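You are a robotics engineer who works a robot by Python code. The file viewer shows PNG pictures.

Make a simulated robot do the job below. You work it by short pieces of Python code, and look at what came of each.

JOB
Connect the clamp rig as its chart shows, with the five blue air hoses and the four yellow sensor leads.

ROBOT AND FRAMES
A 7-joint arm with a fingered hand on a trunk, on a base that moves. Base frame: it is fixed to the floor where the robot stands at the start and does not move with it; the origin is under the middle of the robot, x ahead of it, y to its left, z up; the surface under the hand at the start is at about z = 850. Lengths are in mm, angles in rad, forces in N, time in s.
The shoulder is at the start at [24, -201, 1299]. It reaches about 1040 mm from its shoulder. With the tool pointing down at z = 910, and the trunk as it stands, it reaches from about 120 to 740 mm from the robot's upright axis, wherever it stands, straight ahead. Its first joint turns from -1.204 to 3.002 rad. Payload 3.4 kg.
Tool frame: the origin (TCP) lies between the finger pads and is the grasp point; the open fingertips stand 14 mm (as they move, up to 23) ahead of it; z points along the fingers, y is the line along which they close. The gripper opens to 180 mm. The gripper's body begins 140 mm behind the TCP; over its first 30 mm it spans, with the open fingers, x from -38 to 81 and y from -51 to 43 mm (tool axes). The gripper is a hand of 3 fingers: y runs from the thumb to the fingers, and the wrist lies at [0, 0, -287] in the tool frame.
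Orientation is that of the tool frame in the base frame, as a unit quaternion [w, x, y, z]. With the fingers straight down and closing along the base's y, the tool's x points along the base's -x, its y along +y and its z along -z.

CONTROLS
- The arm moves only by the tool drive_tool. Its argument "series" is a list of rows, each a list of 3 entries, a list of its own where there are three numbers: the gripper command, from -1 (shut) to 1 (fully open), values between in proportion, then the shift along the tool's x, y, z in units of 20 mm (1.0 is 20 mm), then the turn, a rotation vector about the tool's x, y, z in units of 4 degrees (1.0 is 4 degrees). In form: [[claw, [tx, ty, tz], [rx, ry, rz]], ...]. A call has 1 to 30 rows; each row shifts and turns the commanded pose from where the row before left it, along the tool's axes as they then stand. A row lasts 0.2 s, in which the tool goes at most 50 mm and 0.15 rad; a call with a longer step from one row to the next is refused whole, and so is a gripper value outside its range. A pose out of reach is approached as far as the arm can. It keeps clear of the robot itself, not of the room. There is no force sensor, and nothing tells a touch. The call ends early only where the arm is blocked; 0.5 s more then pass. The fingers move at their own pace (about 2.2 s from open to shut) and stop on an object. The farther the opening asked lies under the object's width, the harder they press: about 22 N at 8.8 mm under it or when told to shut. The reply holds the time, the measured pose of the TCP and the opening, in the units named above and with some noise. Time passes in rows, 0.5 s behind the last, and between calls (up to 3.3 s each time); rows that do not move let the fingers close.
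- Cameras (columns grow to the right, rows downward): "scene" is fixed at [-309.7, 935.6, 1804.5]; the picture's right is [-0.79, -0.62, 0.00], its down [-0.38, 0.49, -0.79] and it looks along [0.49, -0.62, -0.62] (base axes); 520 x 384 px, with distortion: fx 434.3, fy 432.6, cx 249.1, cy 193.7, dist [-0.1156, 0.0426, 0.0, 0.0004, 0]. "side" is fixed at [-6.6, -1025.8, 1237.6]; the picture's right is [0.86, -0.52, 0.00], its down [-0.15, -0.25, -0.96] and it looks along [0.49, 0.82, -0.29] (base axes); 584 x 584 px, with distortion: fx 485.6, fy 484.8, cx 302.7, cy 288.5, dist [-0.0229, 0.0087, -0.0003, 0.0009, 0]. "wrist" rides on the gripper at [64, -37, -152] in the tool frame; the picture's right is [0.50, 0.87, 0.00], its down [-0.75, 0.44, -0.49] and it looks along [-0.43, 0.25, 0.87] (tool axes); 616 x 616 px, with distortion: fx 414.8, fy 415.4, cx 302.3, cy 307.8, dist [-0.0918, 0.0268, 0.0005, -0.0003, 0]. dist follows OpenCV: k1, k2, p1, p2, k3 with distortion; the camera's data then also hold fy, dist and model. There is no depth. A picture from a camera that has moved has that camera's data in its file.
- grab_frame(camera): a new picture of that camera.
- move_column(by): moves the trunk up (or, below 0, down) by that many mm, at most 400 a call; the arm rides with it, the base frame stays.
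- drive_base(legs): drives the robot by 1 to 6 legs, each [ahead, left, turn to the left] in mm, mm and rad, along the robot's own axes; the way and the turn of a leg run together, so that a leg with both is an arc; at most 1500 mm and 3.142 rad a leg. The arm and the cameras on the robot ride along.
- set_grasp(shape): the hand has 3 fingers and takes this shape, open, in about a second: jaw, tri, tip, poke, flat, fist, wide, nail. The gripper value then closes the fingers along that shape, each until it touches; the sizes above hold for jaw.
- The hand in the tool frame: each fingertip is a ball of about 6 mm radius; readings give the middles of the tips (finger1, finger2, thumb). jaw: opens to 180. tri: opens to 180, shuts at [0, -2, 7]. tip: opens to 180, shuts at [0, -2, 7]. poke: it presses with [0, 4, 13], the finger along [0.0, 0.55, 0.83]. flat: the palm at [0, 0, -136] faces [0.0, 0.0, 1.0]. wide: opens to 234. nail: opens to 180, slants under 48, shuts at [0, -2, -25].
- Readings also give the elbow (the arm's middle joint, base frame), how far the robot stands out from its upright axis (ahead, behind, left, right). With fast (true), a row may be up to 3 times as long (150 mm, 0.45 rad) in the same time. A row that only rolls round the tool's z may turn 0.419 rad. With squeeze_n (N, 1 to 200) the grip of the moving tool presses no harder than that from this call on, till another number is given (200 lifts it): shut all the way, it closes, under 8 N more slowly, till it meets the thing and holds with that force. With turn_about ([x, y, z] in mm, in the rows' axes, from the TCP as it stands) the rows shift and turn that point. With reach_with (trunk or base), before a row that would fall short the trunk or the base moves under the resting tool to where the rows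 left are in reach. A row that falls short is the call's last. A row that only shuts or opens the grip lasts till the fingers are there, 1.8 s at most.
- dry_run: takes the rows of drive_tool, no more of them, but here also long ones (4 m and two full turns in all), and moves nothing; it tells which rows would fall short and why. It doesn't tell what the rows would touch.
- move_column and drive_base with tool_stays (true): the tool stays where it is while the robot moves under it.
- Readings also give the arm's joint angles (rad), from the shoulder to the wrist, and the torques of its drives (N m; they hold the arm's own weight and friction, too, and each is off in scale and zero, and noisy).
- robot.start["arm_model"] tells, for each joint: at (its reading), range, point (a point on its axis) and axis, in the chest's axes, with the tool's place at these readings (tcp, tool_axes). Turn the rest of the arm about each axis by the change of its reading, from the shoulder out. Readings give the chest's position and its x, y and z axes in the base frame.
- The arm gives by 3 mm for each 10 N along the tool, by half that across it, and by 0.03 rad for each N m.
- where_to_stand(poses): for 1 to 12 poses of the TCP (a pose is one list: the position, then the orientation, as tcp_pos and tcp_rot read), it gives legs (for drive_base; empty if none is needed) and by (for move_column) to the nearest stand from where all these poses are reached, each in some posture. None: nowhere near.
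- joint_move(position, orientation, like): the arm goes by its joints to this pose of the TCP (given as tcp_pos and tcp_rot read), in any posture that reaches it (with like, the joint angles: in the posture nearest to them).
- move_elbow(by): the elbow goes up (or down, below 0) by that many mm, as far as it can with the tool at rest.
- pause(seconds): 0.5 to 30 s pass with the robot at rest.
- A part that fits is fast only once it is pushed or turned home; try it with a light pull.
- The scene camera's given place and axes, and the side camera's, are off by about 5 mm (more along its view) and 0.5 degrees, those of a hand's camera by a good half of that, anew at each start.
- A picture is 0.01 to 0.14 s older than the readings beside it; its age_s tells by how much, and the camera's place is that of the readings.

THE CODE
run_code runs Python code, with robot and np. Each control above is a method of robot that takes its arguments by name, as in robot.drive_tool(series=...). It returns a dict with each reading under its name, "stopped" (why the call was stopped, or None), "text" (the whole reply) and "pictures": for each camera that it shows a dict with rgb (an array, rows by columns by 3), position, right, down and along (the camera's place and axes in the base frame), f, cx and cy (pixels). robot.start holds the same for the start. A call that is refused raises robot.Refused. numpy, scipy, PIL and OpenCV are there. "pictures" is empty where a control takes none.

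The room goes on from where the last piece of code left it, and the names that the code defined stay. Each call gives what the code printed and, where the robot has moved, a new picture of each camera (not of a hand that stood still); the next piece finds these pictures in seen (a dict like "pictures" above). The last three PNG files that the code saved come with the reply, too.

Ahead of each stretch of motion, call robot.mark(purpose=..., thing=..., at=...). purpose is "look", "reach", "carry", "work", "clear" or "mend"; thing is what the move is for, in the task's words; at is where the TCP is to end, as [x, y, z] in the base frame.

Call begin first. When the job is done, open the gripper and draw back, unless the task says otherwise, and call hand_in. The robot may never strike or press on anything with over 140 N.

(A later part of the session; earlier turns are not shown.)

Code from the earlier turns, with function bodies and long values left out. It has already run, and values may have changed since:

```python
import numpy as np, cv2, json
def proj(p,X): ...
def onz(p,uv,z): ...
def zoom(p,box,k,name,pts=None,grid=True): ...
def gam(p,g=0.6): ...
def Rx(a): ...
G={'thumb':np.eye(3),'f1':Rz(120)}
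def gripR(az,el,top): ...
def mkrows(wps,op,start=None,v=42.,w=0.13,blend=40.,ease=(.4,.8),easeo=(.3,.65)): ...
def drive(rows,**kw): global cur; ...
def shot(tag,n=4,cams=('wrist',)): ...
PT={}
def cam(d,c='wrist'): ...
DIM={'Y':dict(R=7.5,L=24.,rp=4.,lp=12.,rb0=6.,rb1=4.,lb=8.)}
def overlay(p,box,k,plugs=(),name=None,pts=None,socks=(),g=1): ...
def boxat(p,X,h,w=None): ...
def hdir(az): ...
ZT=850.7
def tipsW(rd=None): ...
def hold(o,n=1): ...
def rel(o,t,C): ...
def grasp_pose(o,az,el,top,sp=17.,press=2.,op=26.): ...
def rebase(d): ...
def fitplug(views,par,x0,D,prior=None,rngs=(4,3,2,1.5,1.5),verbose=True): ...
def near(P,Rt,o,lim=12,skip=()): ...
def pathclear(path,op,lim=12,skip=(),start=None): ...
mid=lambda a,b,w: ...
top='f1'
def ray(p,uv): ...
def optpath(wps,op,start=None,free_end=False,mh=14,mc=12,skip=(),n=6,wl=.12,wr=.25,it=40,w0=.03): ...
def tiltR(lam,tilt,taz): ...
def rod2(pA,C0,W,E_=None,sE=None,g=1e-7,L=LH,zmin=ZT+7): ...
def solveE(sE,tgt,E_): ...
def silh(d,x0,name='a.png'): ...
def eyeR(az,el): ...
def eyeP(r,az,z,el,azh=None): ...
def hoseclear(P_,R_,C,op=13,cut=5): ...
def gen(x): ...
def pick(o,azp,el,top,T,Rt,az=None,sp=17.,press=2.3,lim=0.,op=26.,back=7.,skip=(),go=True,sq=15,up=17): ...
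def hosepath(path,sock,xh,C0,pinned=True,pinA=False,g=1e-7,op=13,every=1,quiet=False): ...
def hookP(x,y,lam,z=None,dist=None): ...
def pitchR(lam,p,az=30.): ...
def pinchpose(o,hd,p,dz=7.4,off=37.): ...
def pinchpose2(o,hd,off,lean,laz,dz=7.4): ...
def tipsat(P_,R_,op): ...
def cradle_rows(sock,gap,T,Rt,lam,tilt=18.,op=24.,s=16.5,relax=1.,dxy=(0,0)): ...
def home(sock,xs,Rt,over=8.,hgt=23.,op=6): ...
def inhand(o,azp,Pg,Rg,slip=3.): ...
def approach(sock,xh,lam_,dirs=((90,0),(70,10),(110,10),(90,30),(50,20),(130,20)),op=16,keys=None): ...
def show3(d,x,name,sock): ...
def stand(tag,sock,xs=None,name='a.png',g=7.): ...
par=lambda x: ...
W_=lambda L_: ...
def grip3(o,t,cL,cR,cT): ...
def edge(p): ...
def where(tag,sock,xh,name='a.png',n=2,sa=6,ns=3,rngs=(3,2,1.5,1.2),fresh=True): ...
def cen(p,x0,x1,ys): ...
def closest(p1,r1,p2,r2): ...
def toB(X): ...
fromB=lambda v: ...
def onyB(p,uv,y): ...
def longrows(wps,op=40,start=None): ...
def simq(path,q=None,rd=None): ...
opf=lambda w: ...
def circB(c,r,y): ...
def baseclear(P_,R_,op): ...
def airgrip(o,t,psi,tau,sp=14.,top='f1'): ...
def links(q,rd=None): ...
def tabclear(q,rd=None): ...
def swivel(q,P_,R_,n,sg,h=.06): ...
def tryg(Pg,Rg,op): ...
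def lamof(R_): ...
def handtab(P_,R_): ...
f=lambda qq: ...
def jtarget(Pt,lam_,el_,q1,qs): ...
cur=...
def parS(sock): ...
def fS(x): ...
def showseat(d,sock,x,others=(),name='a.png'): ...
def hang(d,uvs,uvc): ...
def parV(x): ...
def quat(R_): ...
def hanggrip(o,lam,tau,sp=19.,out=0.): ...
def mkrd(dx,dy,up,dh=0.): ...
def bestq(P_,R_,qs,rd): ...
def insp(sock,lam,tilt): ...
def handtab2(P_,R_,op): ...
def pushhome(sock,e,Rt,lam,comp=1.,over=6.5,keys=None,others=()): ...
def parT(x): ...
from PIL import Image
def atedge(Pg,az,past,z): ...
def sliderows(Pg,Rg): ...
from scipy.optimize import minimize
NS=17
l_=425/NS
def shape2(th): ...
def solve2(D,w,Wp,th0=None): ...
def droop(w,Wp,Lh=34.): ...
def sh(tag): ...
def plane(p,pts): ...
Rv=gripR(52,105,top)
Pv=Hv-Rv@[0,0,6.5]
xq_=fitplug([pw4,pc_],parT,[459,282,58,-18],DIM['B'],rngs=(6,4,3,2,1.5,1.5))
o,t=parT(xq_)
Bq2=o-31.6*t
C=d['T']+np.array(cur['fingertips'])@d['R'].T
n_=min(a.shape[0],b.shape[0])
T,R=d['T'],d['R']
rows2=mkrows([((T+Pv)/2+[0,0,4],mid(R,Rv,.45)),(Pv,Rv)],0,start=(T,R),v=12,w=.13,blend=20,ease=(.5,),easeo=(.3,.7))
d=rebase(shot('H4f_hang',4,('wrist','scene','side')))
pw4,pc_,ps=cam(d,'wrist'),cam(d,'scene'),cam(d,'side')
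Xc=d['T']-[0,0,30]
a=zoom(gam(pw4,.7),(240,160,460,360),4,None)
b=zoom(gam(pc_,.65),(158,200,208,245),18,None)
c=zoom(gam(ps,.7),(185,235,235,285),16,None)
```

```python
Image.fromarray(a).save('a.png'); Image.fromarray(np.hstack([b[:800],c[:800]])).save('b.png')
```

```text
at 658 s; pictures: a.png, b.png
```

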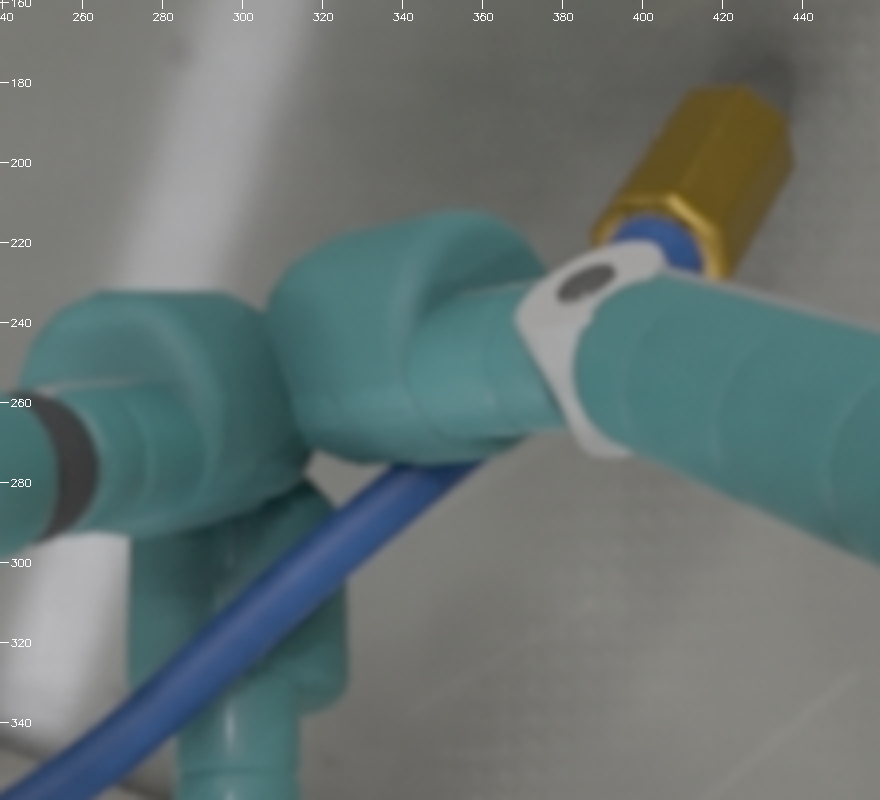

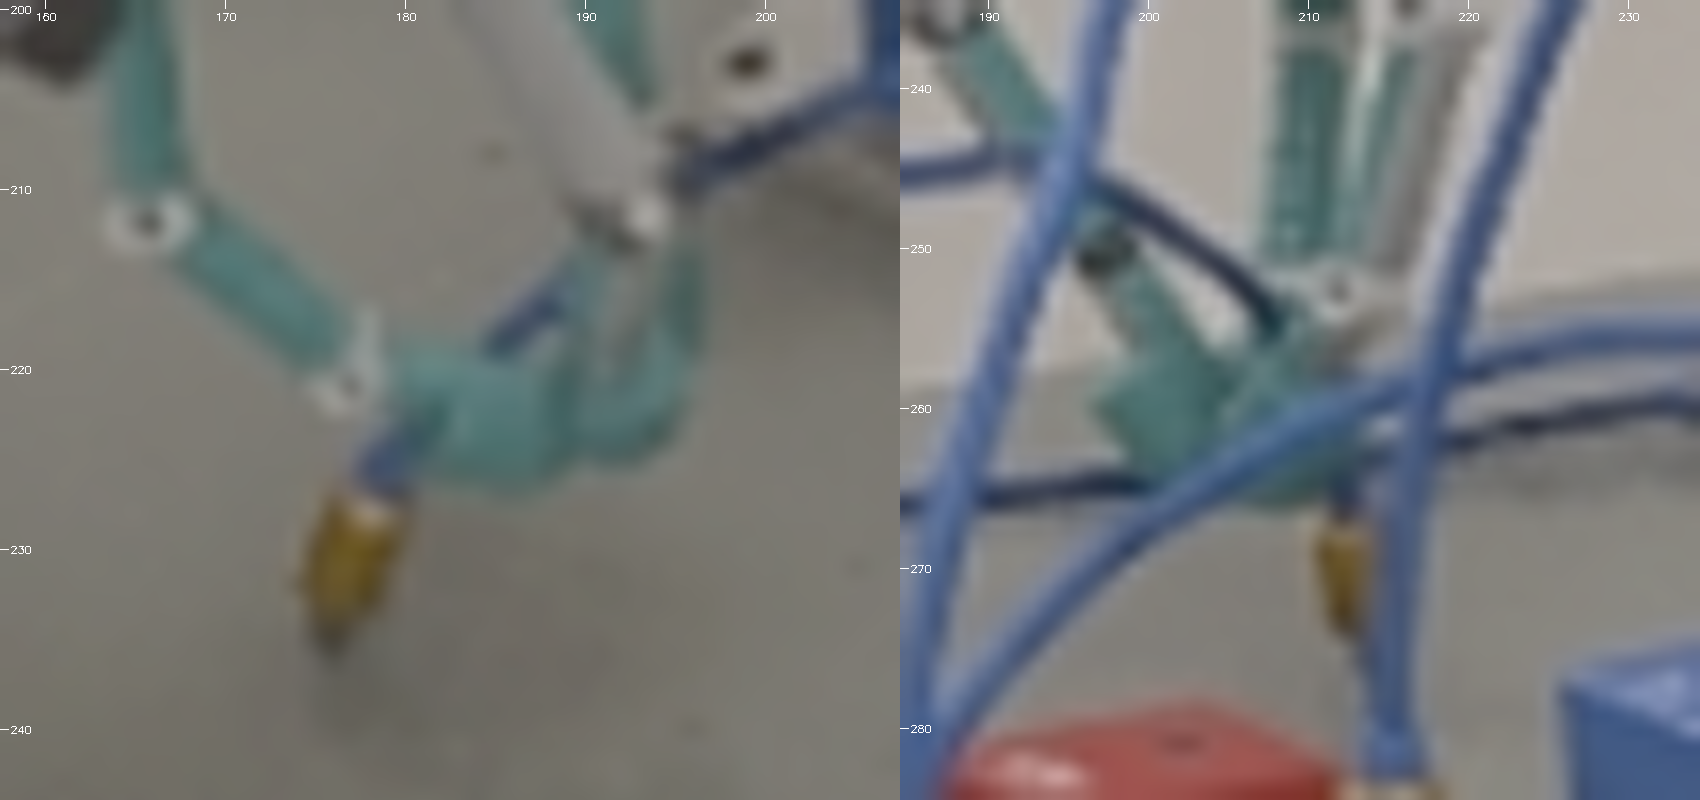

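```python
def pinned(D,zend,w=2.5e-7):
    def sh_(th): return np.vstack([[0,928.-ZT],[0,928.-ZT]+np.cumsum(l_*np.c_[np.cos(th),np.sin(th)],0)])
    def E(th):
        P=sh_(th); dth=np.diff(np.r_[np.pi/2,th]); k=np.ones(NS); k[0]=1.5; return 1e3*((k*dth**2).sum()/(2*l_)+w*l_*((P[1:,1]+P[:-1,1])/2).sum())
    r=minimize(E,np.interp(np.linspace(0,1,NS),[0,.3,.6,1],[1.3,.1,-.6,-.7]),method='SLSQP',constraints=[dict(type='eq',fun=lambda th:sh_(th)[-1]-[D,zend])],options=dict(maxiter=400,ftol=1e-10)); return r.fun/1e3,r.x,sh_(r.x)
for D_ in(380,360,340,320,300,280):
    E1,th,P2=pinned(D_,43); print(D_,'thrust/W %.2f'%((pinned(D_-2,43)[0]-pinned(D_+2,43)[0])/4/5.5e-4),'end slope %.0f'%np.degrees(th[-1]),'apex %.0f'%P2[:,1].max())
def standpose(Xp,lam,tau,lean=0.,sp=19.5):
    "side pinch, plug standing with its pin's tip at Xp; lean>0: top toward f1"
    Rs=gripR(lam,90+tau+lean,top); up=np.cos(np.radians(lean))*np.array([0,0,1.])+np.sin(np.radians(lean))*hdir(lam); return Xp+up*(sp+11.5)-(Rs@G[top])@[0,6.1,6.3],Rs
for azn,D_ in((56,310),(65,310),(72,310)):
    Xp=np.r_[PT['SOUT'][:2]+D_*hdir(azn)[:2],ZT]
    for lam in(azn-25,azn-10,azn+5):
        Ps_,Rs=standpose(Xp,lam,40); q_,m,j,e=bestq(Ps_,Rs,cur['joint angles'],cur); print(azn,Xp.round(),lam,near(Ps_,Rs,20,30),m,j,round(e,1))
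```

```text
380 thrust/W -0.13 end slope -18 apex 137
360 thrust/W 0.00 end slope -28 apex 154
340 thrust/W 0.06 end slope -38 apex 168
320 thrust/W 0.08 end slope -47 apex 180
300 thrust/W 0.10 end slope -56 apex 190
280 thrust/W 0.11 end slope -64 apex 198
56 [432. 233. 851.] 31 {'table': (10.3, 'f1d')} -0.01 4 11.0
56 [432. 233. 851.] 46 {'table': (10.3, 'f1d')} 0.03 4 4.0
56 [432. 233. 851.] 61 {'table': (10.3, 'f1d')} 0.18 6 0.3
65 [389. 257. 851.] 40 {'table': (10.3, 'f1d')} 0.16 6 0.2
65 [389. 257. 851.] 55 {'table': (10.3, 'f1d')} 0.19 6 0.1
65 [389. 257. 851.] 70 {'table': (10.3, 'f1d')} 0.24 6 0.1
72 [354. 271. 851.] 47 {'table': (10.3, 'f1d')} 0.22 6 0.1
72 [354. 271. 851.] 62 {'table': (10.3, 'f1d')} 0.24 6 0.1
72 [354. 271. 851.] 77 {'table': (10.3, 'f1d')} 0.28 6 0.1
at 658 s; pictures: none, as the robot has not moved
```

```python
T,R=d['T'],d['R']; Rl=gripR(53,45,top); Pl=np.array([438.,251,879])
opf=lambda w:0 if w<.55 else 30
rows=mkrows([((T+Pl)/2+[0,0,3],mid(R,Rl,.55)),(Pl,Rl)],opf,start=(T,R),v=12,w=.14,blend=20,ease=(.6,),easeo=(.5,)); print(len(rows))
dr=robot.dry_run(series=rows)['text']; print(dr)
if 'every row is in reach' in dr:
    robot.mark(purpose="mend",thing="far plug of the fourth blue air hose, laid down after the hose slid out of the tips",at=Pl.tolist())
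    drive(rows+hold(30,1))
    d=rebase(shot('H4f_laid',3,('wrist','scene'))); pw3,pc_=cam(d,'wrist'),cam(d,'scene')
    Image.fromarray(np.hstack([zoom(gam(pw3,.7),(240,160,400,340),5,None),zoom(gam(pc_,.65),(165,212,210,248),25,None)[:,:1000]])).save('a.png')
```

```text
9
every row is in reach
fingertips at the last pose, as now bent (base frame): [[444.0, 259.0, 881.0], [445.0, 247.0, 871.0], [443.0, 253.0, 875.0]]
t 660.2 stopped None tcp [438.5, 251.1, 879.8] [-0.079, 0.691, 0.613, 0.376] open 29.1 tips [[18.2, 9.7, 7.0], [-17.6, 9.8, 6.7], [0.4, -20.6, 7.5]]
   q [1.257, 1.014, -1.749, 1.885, -2.353, 0.48, -1.47] tq [16.27, 4.47, 9.25, 4.03, 0.41, -0.48, 0.18] elbow [228.9, -215.0, 1247.8] chest [-130.7, 206.2, 1326.0]
at 660 s; pictures: scene, wrist, side, a.png
```

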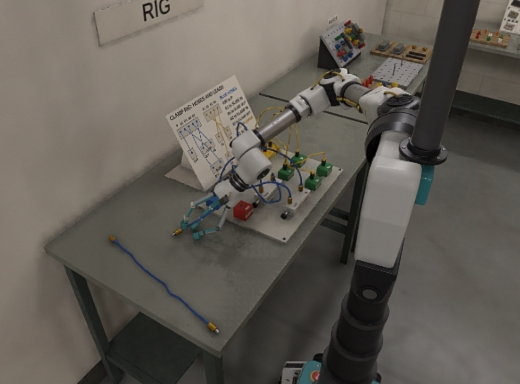

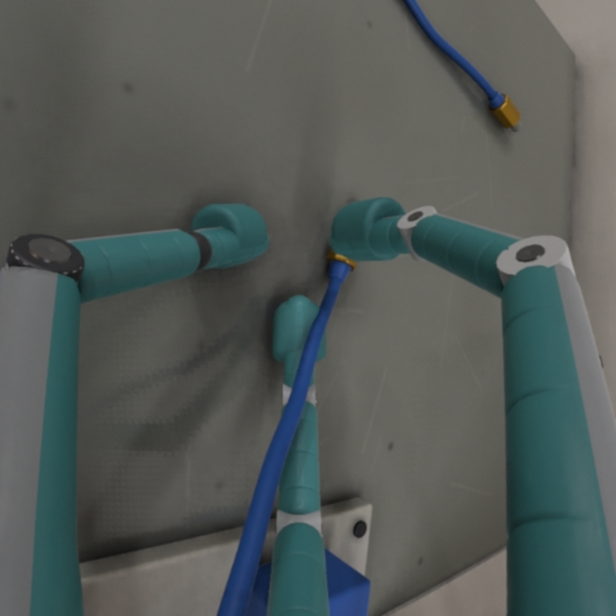

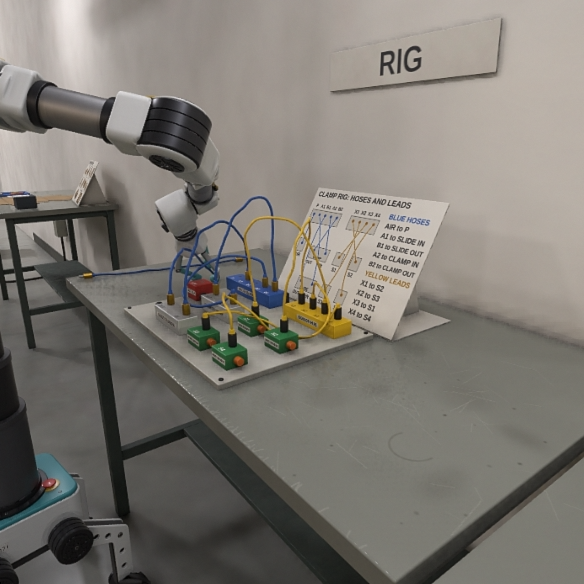

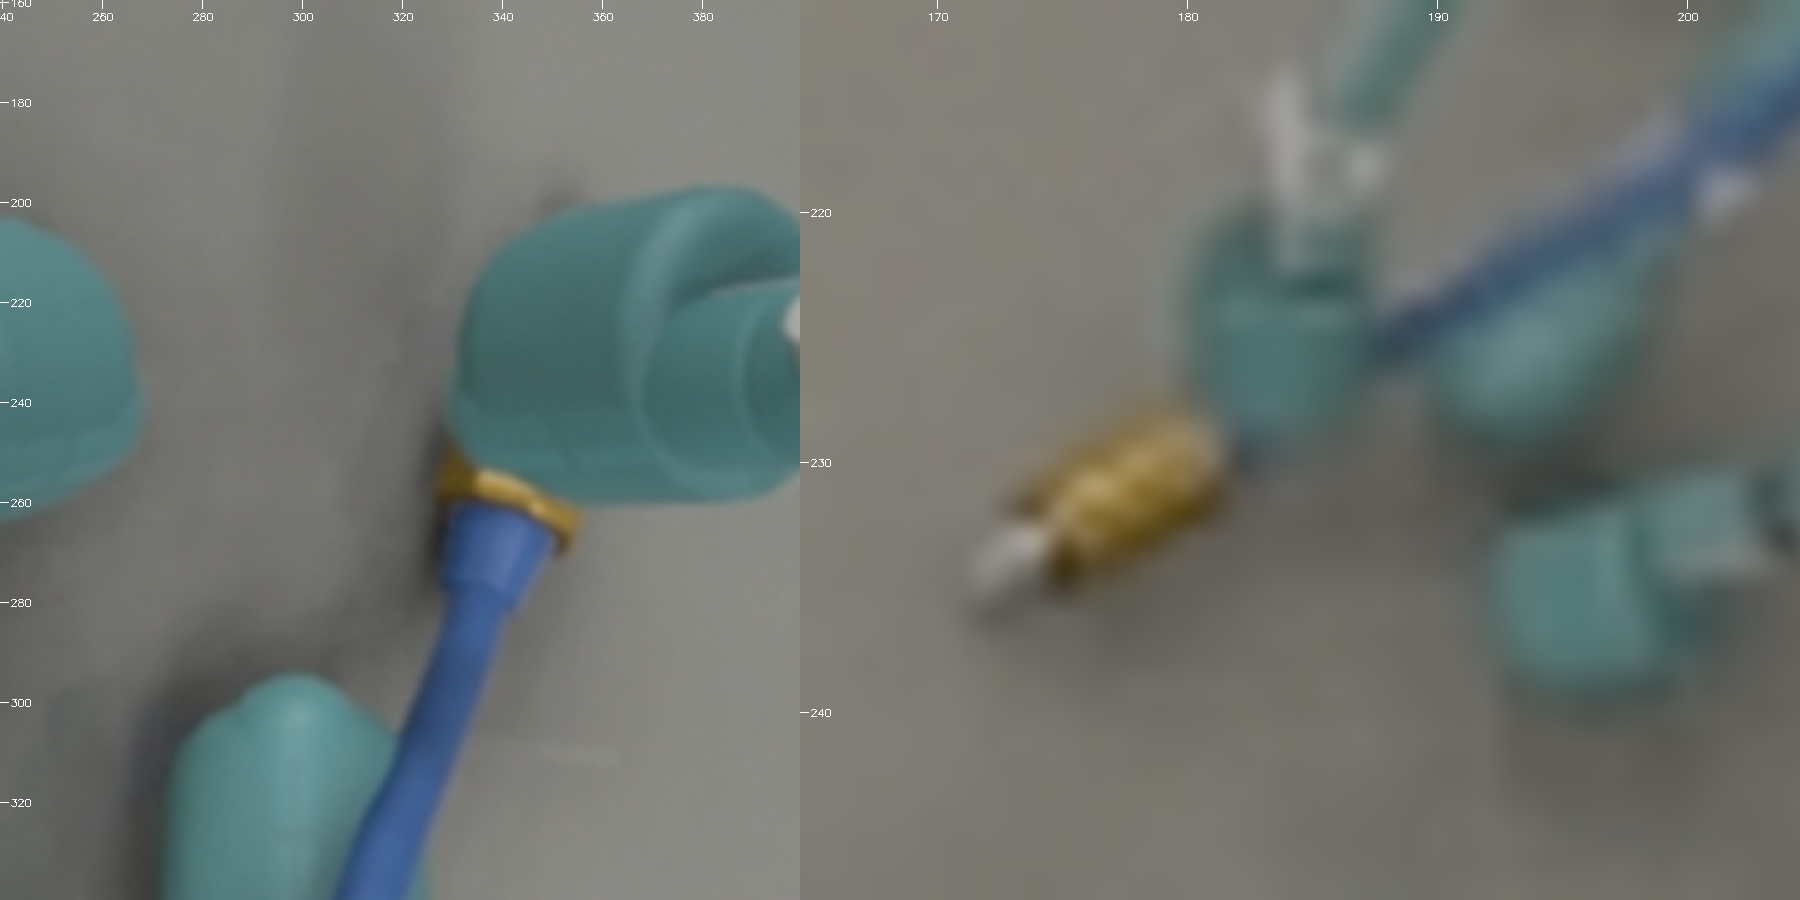

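```python
d=rebase(shot('H4f_laid2',6,('wrist','scene','side'))); pw3,pc_=cam(d,'wrist'),cam(d,'scene')
X,e_=closest(pc_['position'],ray(pc_,(181,229.3))[0],pw3['position'],ray(pw3,(341,263))[0]); Xt=onz(pc_,(171.6,234.6),854.7); v=Xt-X; print(X,e_,Xt,np.linalg.norm(v),np.degrees(np.arctan2(v[1],v[0])),np.degrees(np.arcsin(v[2]/np.linalg.norm(v))))
x0=np.r_[(X+v*23.6/35.1)[:2],np.degrees(np.arctan2(v[1],v[0])),-18]
xp4=fitplug([pw3,pc_],parT,x0,DIM['B'],rngs=(4,3,2,1.5,1.5)); o,t=parT(xp4); C=d['T']+np.array(cur['fingertips'])@d['R'].T; rel(o,t,C)
a=overlay(pw3,(300,205,390,315),8,[(o,t,DIM['B'])],g=.7); b=overlay(pc_,(165,218,195,246),31,[(o,t,DIM['B'])],g=.65); n_=min(a.shape[0],b.shape[0]); Image.fromarray(np.hstack([a[:n_],b[:n_]])).save('a.png')
```

```text
[474.81 266.02 861.85] 0.02883917155750905 [486.59 297.25 854.7 ] 34.13313933597654 69.32097546800485 -12.084075763883765
fit [482.11 289.94  80.53   0.17] n [56, 12] med 0.18 sd [0.81 0.63 2.37 2.28]
   s -28.1 side 38.5 up 17.2 dist 42.2
   s -56.0 side 24.4 up -0.3 dist 24.4
   s -39.0 side 52.6 up -13.1 dist 54.2
at 660 s; pictures: a.png
```

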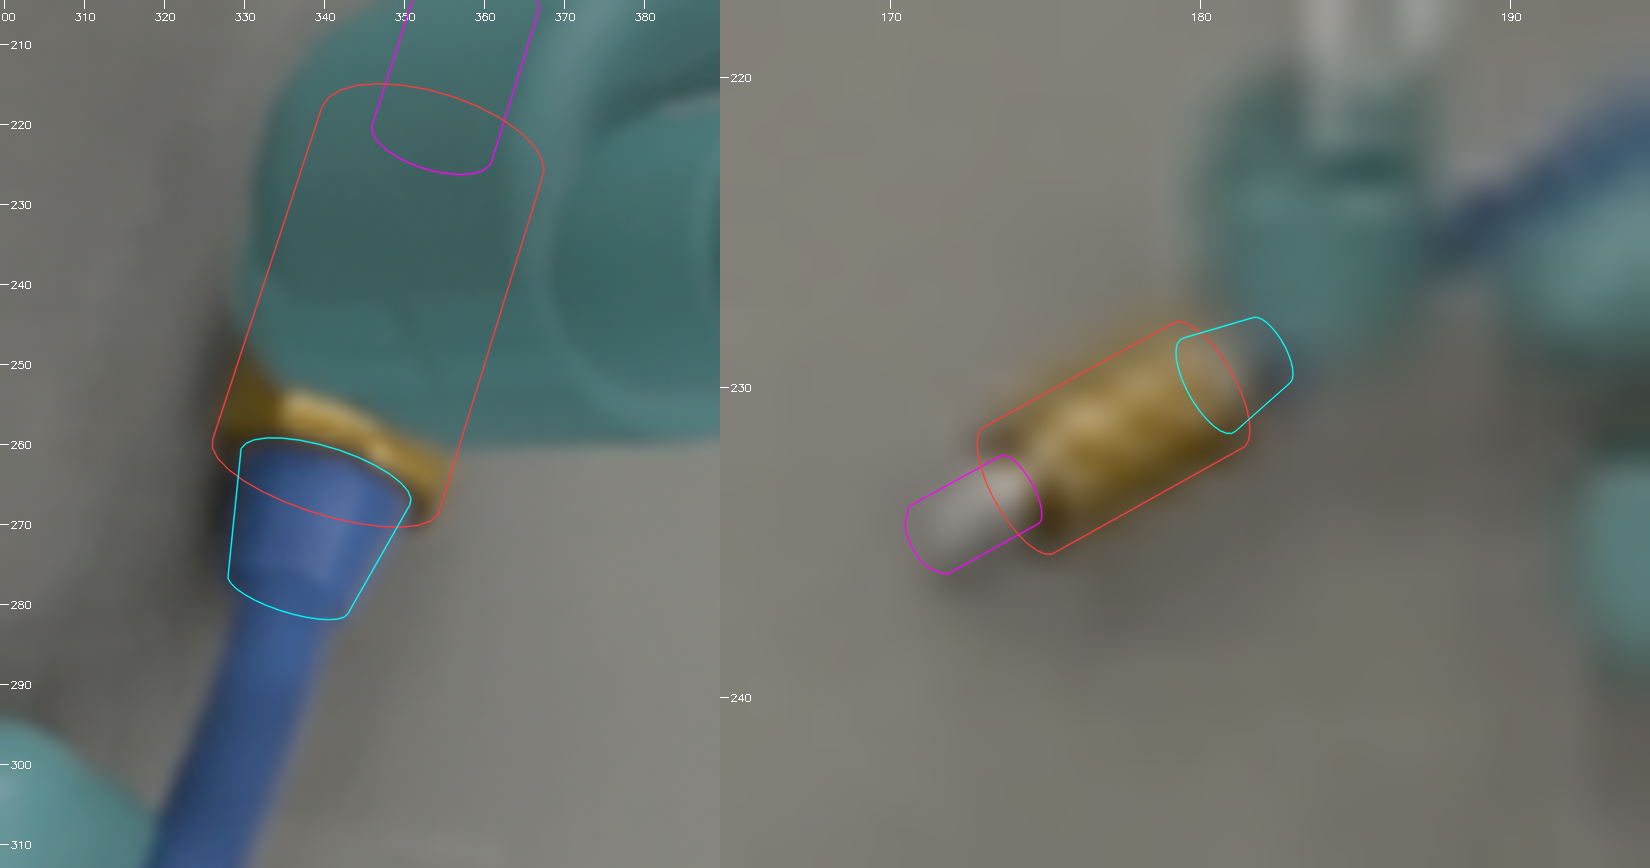

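```python
T,R=d['T'],d['R']; o=np.array([482.1,289.9,858.2])
for az_ in(60,68,76):
    oo=o-18*hdir(80)+18*hdir(az_); P_,R_=grasp_pose(oo,az_,41,top,sp=18); print(az_,P_,near(P_,R_,26,40,skip=('table',)))
az_=68; oo=o-18*hdir(80)+18*hdir(az_); Pg,Rg=grasp_pose(oo,az_,43,top,sp=18); Pp=Pg-14*hdir(az_)+3*hdir(az_-90)+[0,0,13]
rows=mkrows([(T+hdir(-25)*24+[0,0,1],mid(R,Rg,.6)),(Pp,Rg)],32,start=(T,R),v=12,w=.1,blend=10,ease=(.6,),easeo=(.5,)); print(len(rows),pathclear(mkrows.path,32,25))
dr=robot.dry_run(series=rows)['text']; print(dr)
if 'every row is in reach' in dr:
    robot.mark(purpose="reach",thing="far plug of the fourth blue air hose",at=Pg.tolist())
    drive(rows+hold(32,1))
    d=rebase(shot('H4f_pre2',4,('wrist','scene'))); pw3,pc_=cam(d,'wrist'),cam(d,'scene')
    xp4=fitplug([pw3,pc_],parT,[482,290,76,-3],DIM['B'],rngs=(8,6,4,3,2,1.5,1.5)); o,t=parT(xp4); C=d['T']+np.array(cur['fingertips'])@d['R'].T; rel(o,t,C)
    a=overlay(pw3,(250,195,370,325),7,[(o,t,DIM['B'])],g=.7); b=overlay(pc_,(165,218,195,246),31,[(o,t,DIM['B'])],g=.65); n_=min(a.shape[0],b.shape[0]); Image.fromarray(np.hstack([a[:n_],b[:n_]])).save('a.png')
```

```text
60 [478.77 271.81 866.46] {'~H3': (31.9, 'wrist'), 'man': (35.3, 'f2p')}
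68 [478.82 271.79 866.46] {'~H3': (5.3, 'wrist'), '~H1': (23.6, 'wrist'), 'man': (33.7, 'f2p'), '~H2': (35.0, 'wrist')}
76 [478.87 271.77 866.46] {'~H3': (-15.6, 'wrist'), '~H1': (16.3, 'wrist'), '~H2': (31.9, 'wrist'), 'man': (32.2, 'palm')}
5 {'man': (15.4, 'f2p', 1), 'table': (9.9, 'f2d', 0), '~H3': (5.2, 'wrist', 4), '~H1': (19.5, 'wrist', 4)}
every row is in reach
fingertips at the last pose, as now bent (base frame): [[483.0, 275.0, 890.0], [492.0, 249.0, 867.0], [459.0, 262.0, 867.0]]
t 662.0 stopped None tcp [476.5, 257.5, 878.9] [-0.128, 0.601, 0.693, 0.377] open 31.2 tips [[18.4, 11.4, 7.4], [-19.9, 11.4, 7.1], [0.5, -22.4, 6.7]]
   q [1.236, 0.983, -1.857, 1.59, -1.166, 0.251, -2.869] tq [17.49, 5.02, 9.24, 2.94, 0.68, -0.65, 0.08] elbow [233.3, -210.8, 1234.6] chest [-130.0, 207.0, 1327.0]
fit [486.19 281.09  47.61 -69.97] n [29, 9] med 0.00 sd [0.64 0.34 4.72 0.72]
   s -26.8 side -3.4 up 3.7 dist 5.1
   s -9.3 side -23.0 up -24.2 dist 33.4
   s -14.6 side 16.1 up -26.8 dist 31.3
at 662 s; pictures: scene, wrist, side, a.png
```

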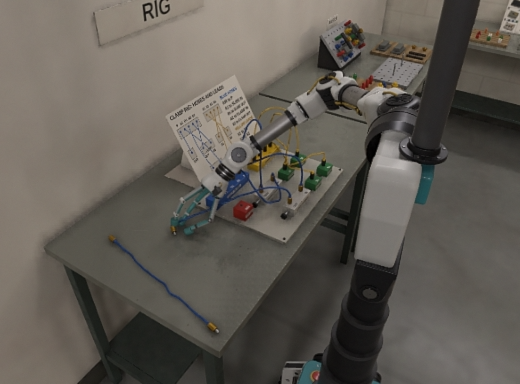

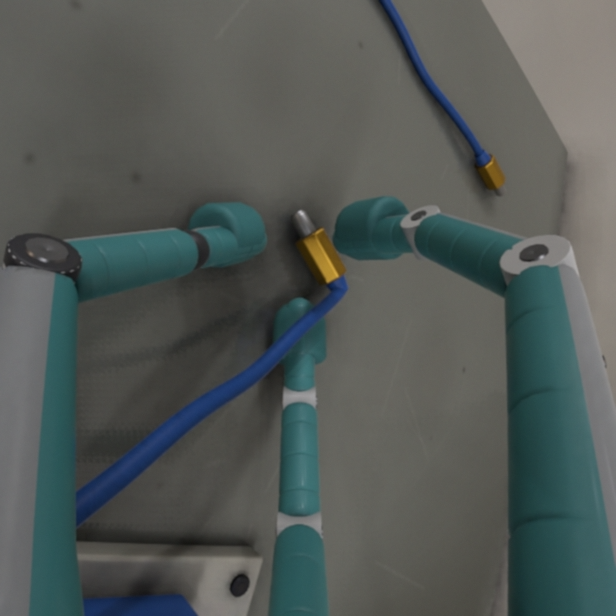

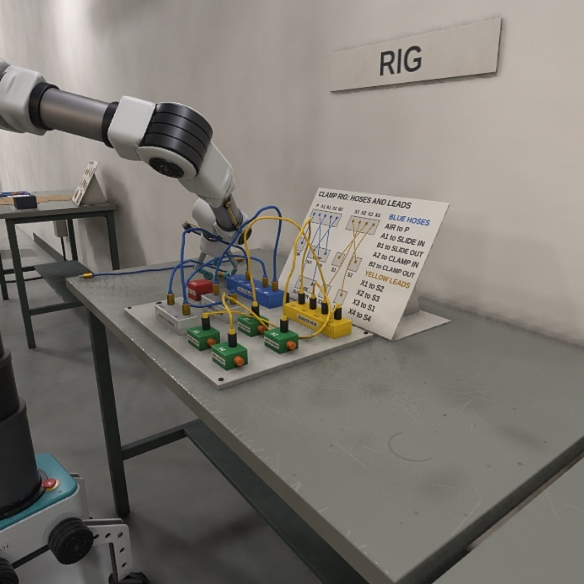

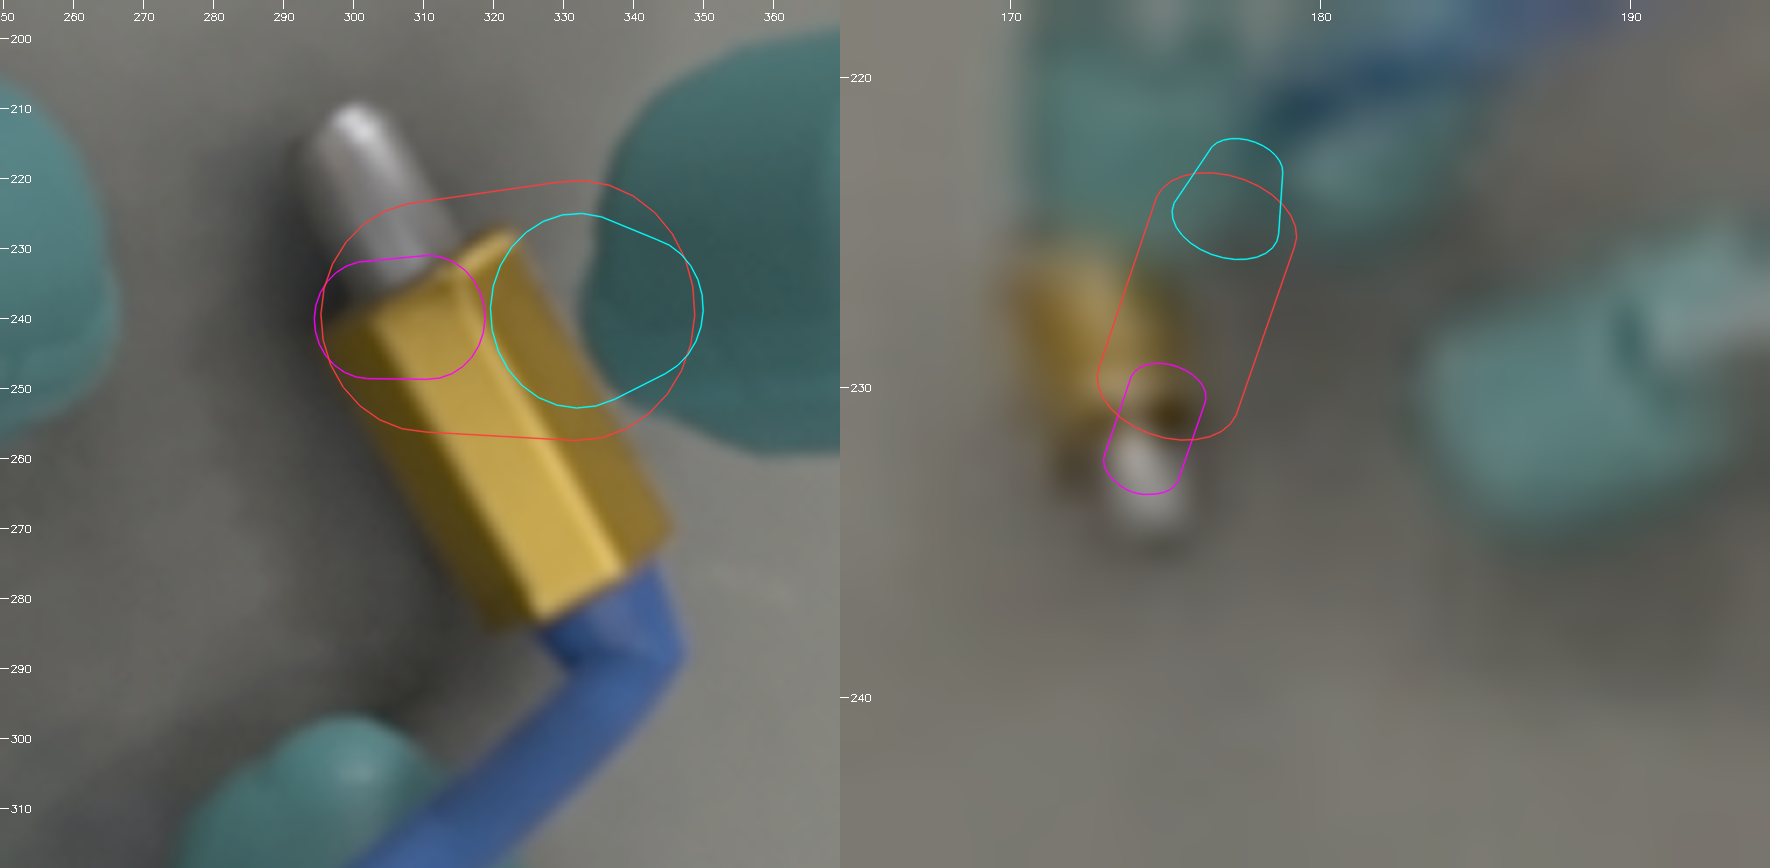

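```python
T,R=d['T'],d['R']
xw=fitplug([pw3,pc_],parT,[483,285,138,-3],DIM['B'],rngs=(8,6,4,3,2,1.5,1.5)); o,t=parT(xw); print(o,o-31.6*t)
Rl=gripR(55,44,top); Pl=T+hdir(193)*54+[0,0,0]
rows=mkrows([(Pl,Rl)],32,start=(T,R),v=13,w=.1,ease=(.6,),easeo=(.5,)); print(len(rows),Pl,pathclear(mkrows.path,32,25))
dr=robot.dry_run(series=rows)['text']; print(dr)
if 'every row is in reach' in dr:
    robot.mark(purpose="mend",thing="far plug of the fourth blue air hose, swung round by the hose",at=Pl.tolist())
    drive(rows+hold(32,1))
    d=rebase(shot('H4f_back',3,('wrist','scene','side'))); pw3,pc_=cam(d,'wrist'),cam(d,'scene')
    Image.fromarray(np.hstack([zoom(gam(pw3,.7),(240,160,420,340),5,None),zoom(gam(pc_,.65),(170,212,210,248),25,None)])).save('a.png')
```

```text
fit [487.09 285.47 151.    -7.06] n [132, 10] med 0.15 sd [0.14 0.14 1.72 1.95]
[487.09 285.47 857.55] [514.52 270.27 861.43]
6 [423.83 245.2  878.72] {'table': (9.1, 'thd', 0), '~H1': (21.0, 'wrist', 0), '~H3': (8.1, 'wrist', 0), 'man': (21.3, 'f2p', 3)}
every row is in reach
fingertips at the last pose, as now bent (base frame): [[435.0, 262.0, 890.0], [438.0, 232.0, 866.0], [407.0, 254.0, 867.0]]
t 663.7 stopped None tcp [423.9, 245.2, 879.6] [-0.087, 0.678, 0.622, 0.382] open 31.2 tips [[18.4, 11.4, 7.4], [-19.9, 11.4, 7.1], [0.5, -22.4, 6.7]]
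   q [1.215, 1.054, -1.717, 1.915, -2.337, 0.454, -1.536] tq [15.85, 4.95, 9.14, 4.25, 0.4, -0.53, 0.16] elbow [221.6, -226.9, 1243.0] chest [-131.5, 206.6, 1324.8]
at 664 s; pictures: scene, wrist, side, a.png
```

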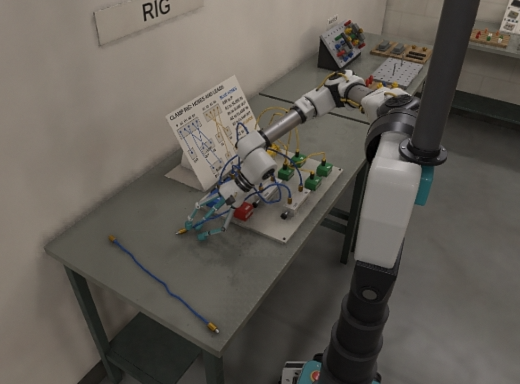

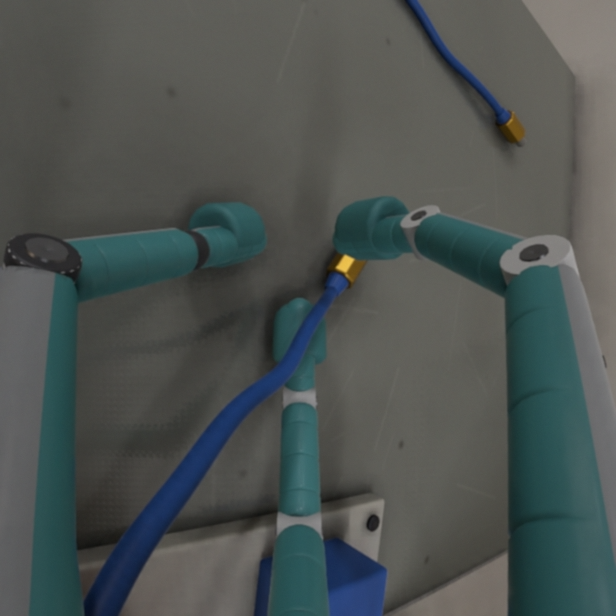

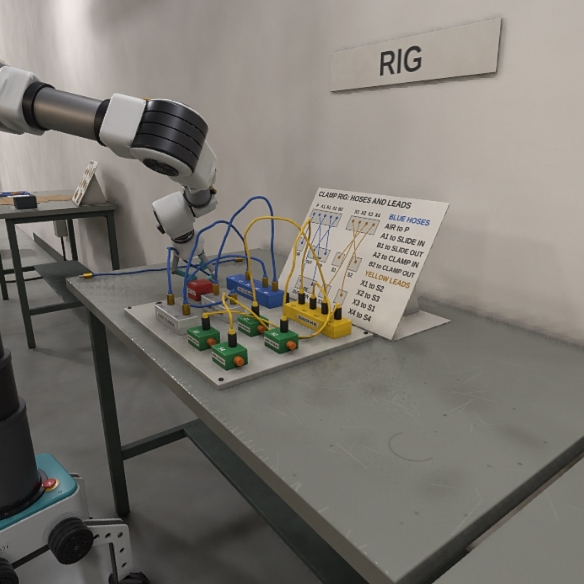

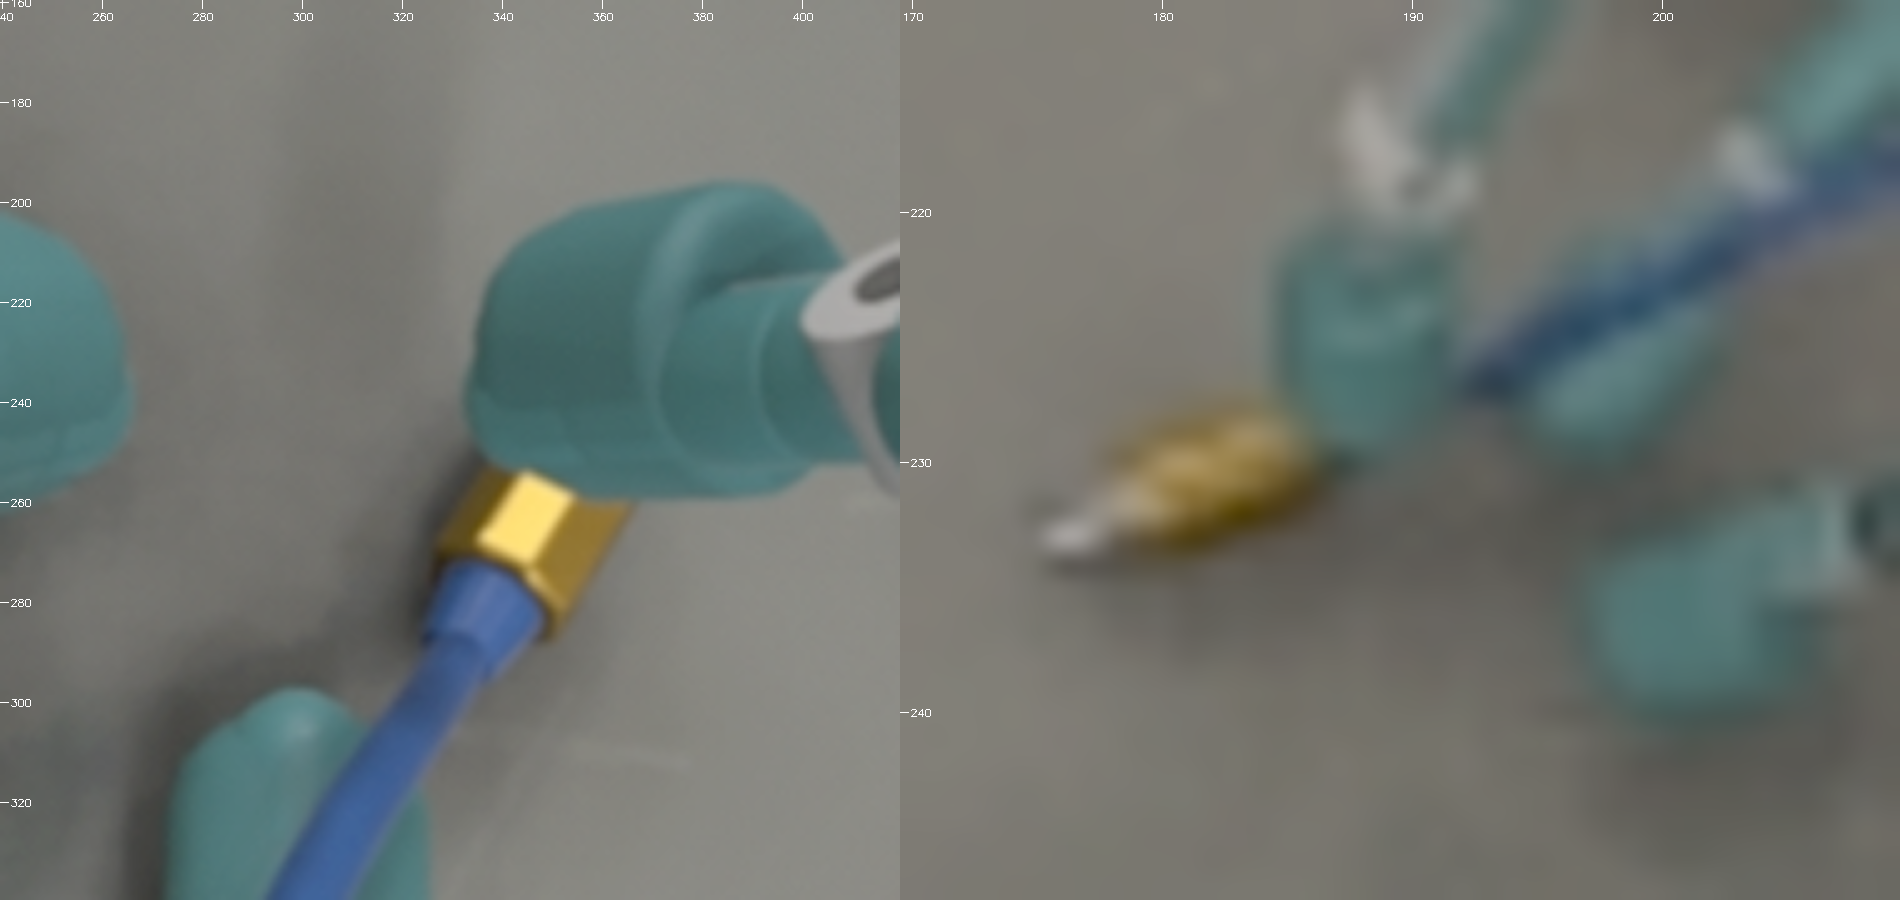

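```python
xp4=fitplug([pw3,pc_],parT,[470,276,58,-10],DIM['B'],rngs=(6,4,3,2,1.5,1.5)); o,t=parT(xp4); C=d['T']+np.array(cur['fingertips'])@d['R'].T; rel(o,t,C); print(o-31.6*t,C)
ps=cam(d,'side')
a=overlay(pw3,(300,205,390,315),8,[(o,t,DIM['B'])],g=.7); b=overlay(pc_,(168,218,198,246),31,[(o,t,DIM['B'])],g=.65); n_=min(a.shape[0],b.shape[0]); Image.fromarray(np.hstack([a[:n_],b[:n_]])).save('a.png')
Image.fromarray(np.hstack([zoom(gam(pc_,.65),(170,150,300,250),8,None),zoom(gam(ps,.8),(155,220,255,320),8,None)])).save('b.png')
im=pw3['rgb'].astype(float); bl=im[...,2]-.5*(im[...,0]+im[...,1]); HW=[]
for v in range(298,610,14):
    row=bl[v,60:350]; j=np.argmax(row); m=row>row[j]*.6; a=j; b=j
    while a>0 and m[a-1]: a-=1
    while b<len(m)-1 and m[b+1]: b+=1
    HW.append((60+(a+b)/2,v,b-a+1))
HW=np.array(HW,float); sl=np.gradient(HW[:,0],HW[:,1]); wd=HW[:,2]/np.hypot(1,sl); dep=5.2*pw3['f']/wd; r_=ray(pw3,HW[:,:2]); Xh=pw3['position']+r_*(dep/(r_@pw3['along']))[:,None]; print(np.c_[HW,Xh].round())
```

```text
fit [473.96 275.43  62.09  -5.29] n [83, 10] med 0.18 sd [0.49 0.93 1.9  2.55]
   s -33.0 side 30.4 up 25.6 dist 39.8
   s -56.0 side 11.0 up 2.1 dist 11.1
   s -51.1 side 49.9 up -1.9 dist 50.0
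[459.23 247.62 860.49] [[436.29 261.33 889.98]
 [438.65 231.35 866.26]
 [406.44 254.16 867.15]]
[[328. 298.  12. 474. 248. 842.]
 [317. 312.  15. 438. 232. 878.]
 [309. 326.  15. 433. 226. 881.]
 [301. 340.  15. 430. 219. 881.]
 [294. 354.  17. 419. 213. 893.]
 [285. 368.  21. 411. 208. 900.]
 [270. 382.  29. 397. 203. 913.]
 [252. 396.  28. 397. 198. 905.]
 [236. 410.  27. 390. 194. 910.]
 [224. 424.  26. 386. 191. 913.]
 [213. 438.  27. 380. 188. 919.]
 [203. 452.  29. 375. 186. 924.]
 [193. 466.  29. 374. 183. 923.]
 [183. 480.  31. 371. 181. 926.]
 [172. 494.  34. 366. 180. 932.]
 [162. 508.  35. 364. 178. 933.]
 [152. 522.  36. 362. 176. 934.]
 [142. 536.  36. 506.   9. 599.]
 [337. 550.  25. 829. -53. 573.]
 [338. 564.  24. 403. 168. 945.]
 [338. 578.  23. 407. 163. 942.]
 [338. 592.  22. 412. 157. 939.]
 [339. 606.  21. 417. 151. 936.]]
at 664 s; pictures: a.png, b.png
```

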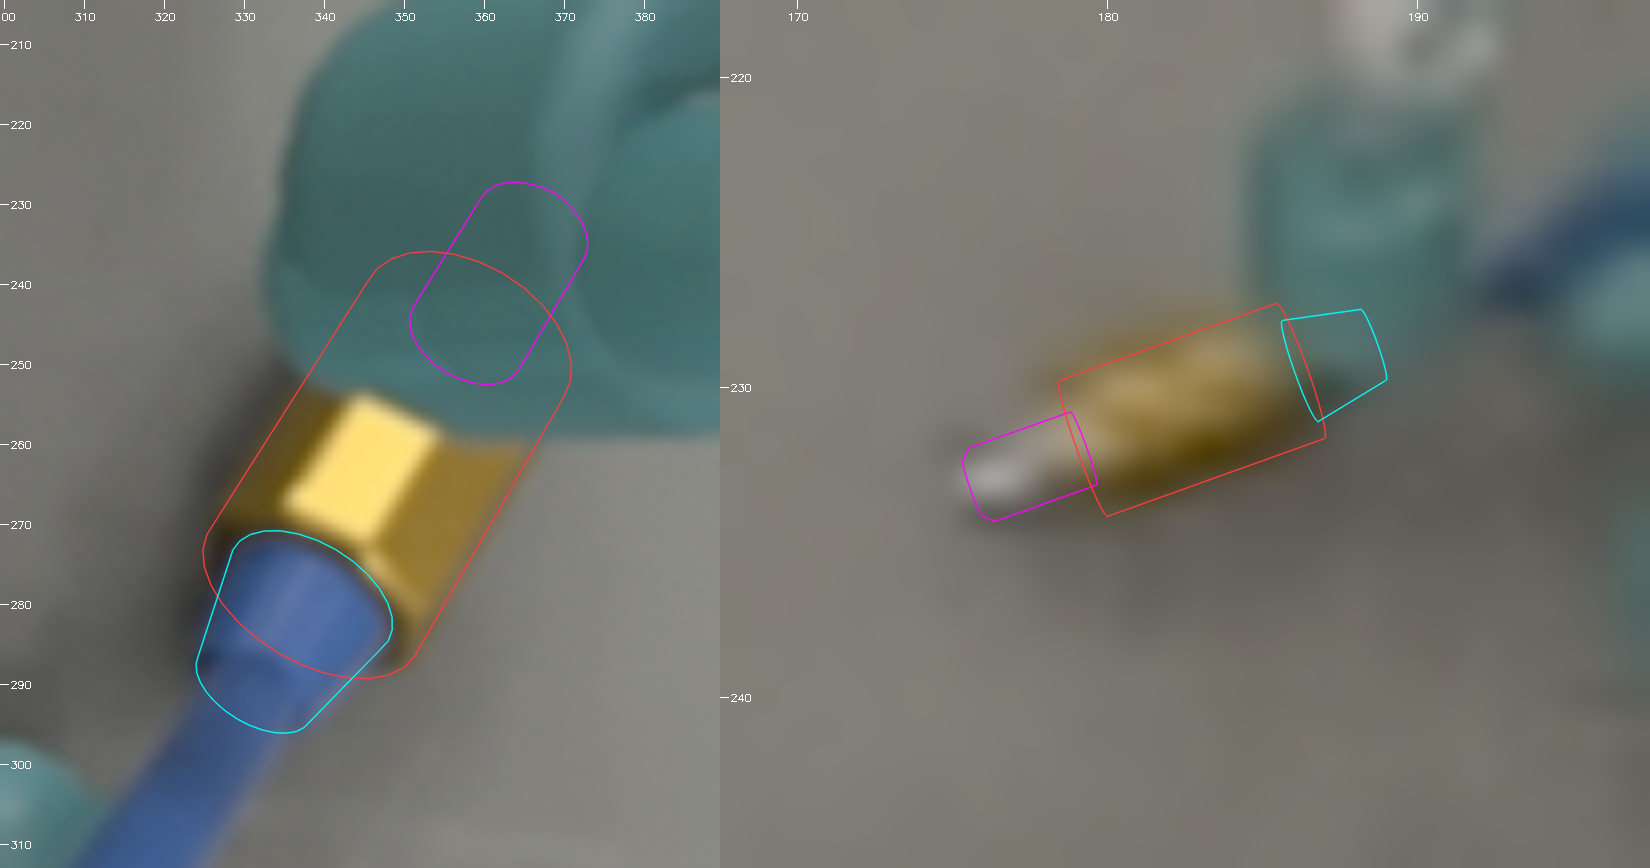

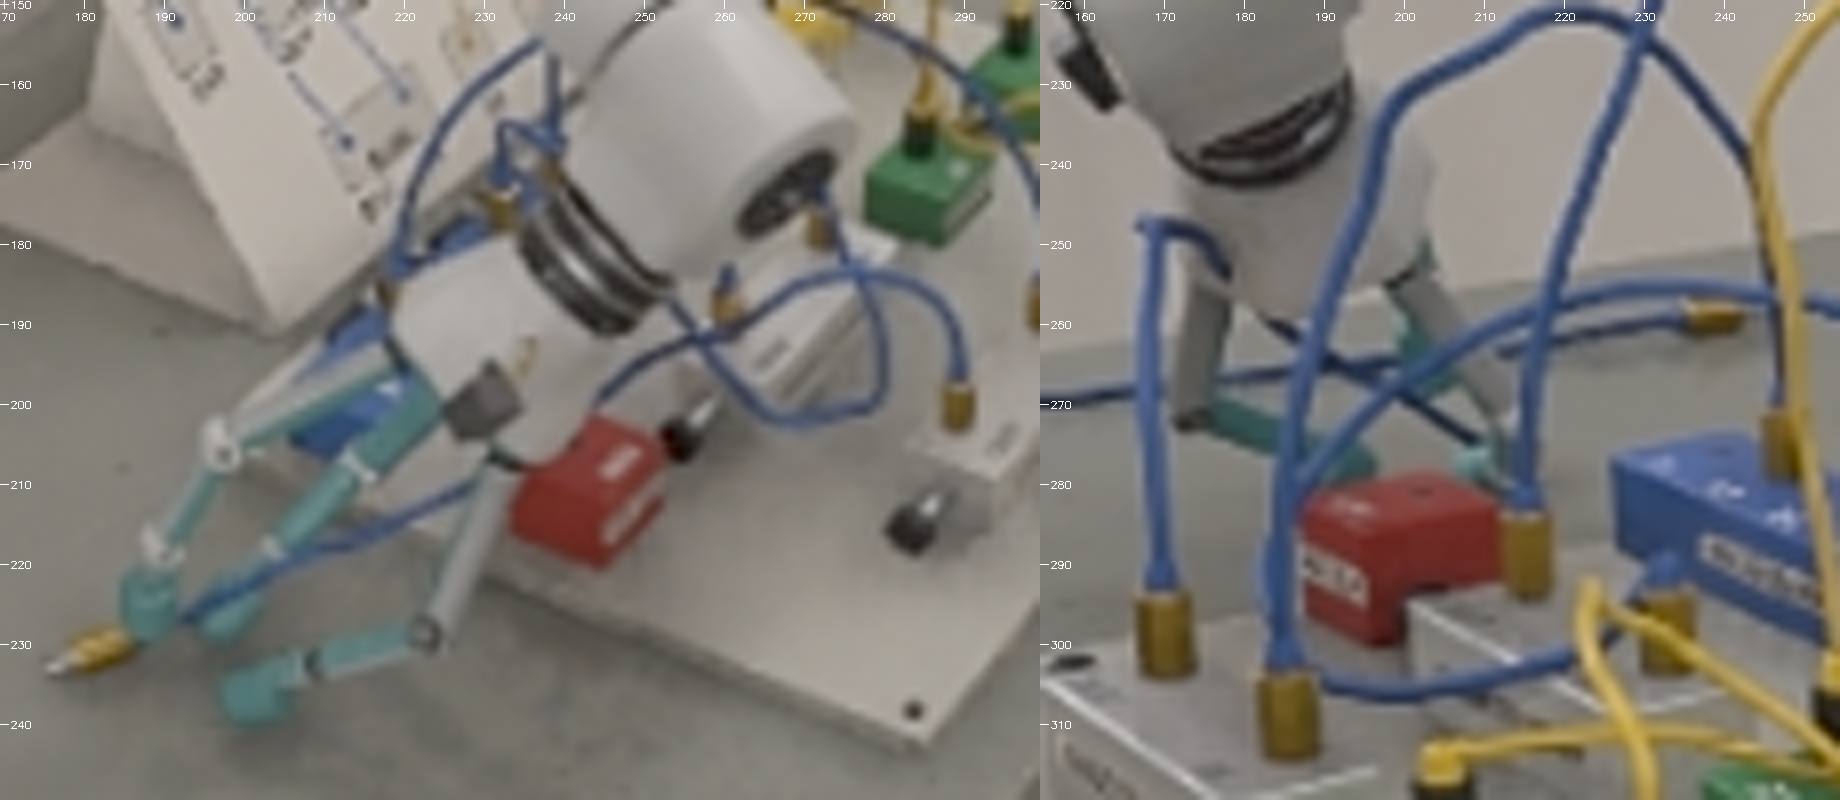

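```python
T,R=d['T'],d['R']; f2t=np.array(cur['fingertips'])[1]
R1=gripR(57,60,top); X1=C[1]-3*hdir(57); X1[2]=ZT+8.; P1=X1-R1@f2t
R2=gripR(59,58,top); X2=X1+hdir(59-90)*30; P2=X2-R2@f2t
rows=mkrows([(P1,R1),(P2,R2)],32,start=(T,R),v=[6,12],w=.11,blend=3,ease=(.7,),easeo=(.5,)); print(len(rows),P1,P2,pathclear(mkrows.path,32,25),tipsat(P2,R2,32)[:,2]-ZT)
rel(o,t,tipsat(P2,R2,32))
dr=robot.dry_run(series=rows)['text']; print(dr)
if 'every row is in reach' in dr:
    robot.mark(purpose="reach",thing="far plug of the fourth blue air hose",at=[466,260,866])
    drive(rows+hold(32,1))
    d=rebase(shot('H4f_free',3,('wrist','scene','side'))); pw3,pc_=cam(d,'wrist'),cam(d,'scene')
    Image.fromarray(np.hstack([zoom(gam(pw3,.7),(240,160,420,340),5,None),zoom(gam(pc_,.65),(170,212,210,248),25,None)])).save('a.png')
```

```text
6 [423.9  245.03 870.62] [448.84 228.75 870.83] {'table': (2.4, 'f2d', 3), 'man': (14.3, 'f2p', 5)} [25.85  8.37  8.37]
   s -32.3 side 0.4 up 16.1 dist 16.1
   s -59.5 side -18.6 up -2.6 dist 18.8
   s -57.5 side 19.3 up -5.3 dist 20.0
every row is in reach
fingertips at the last pose, as now bent (base frame): [[460.0, 248.0, 877.0], [462.0, 214.0, 859.0], [429.0, 234.0, 859.0]]
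t 665.8 stopped None tcp [448.9, 231.5, 871.0] [-0.07, 0.687, 0.673, 0.265] open 31.4 tips [[18.4, 11.4, 7.4], [-19.7, 11.0, 7.5], [0.5, -22.4, 6.7]]
   q [1.401, 0.949, -1.878, 1.716, -1.817, 0.592, -1.984] tq [18.41, 2.82, 9.75, 2.3, 0.65, -0.62, 0.08] elbow [250.6, -194.9, 1272.8] chest [-129.2, 206.5, 1327.6]
at 666 s; pictures: scene, wrist, side, a.png
```

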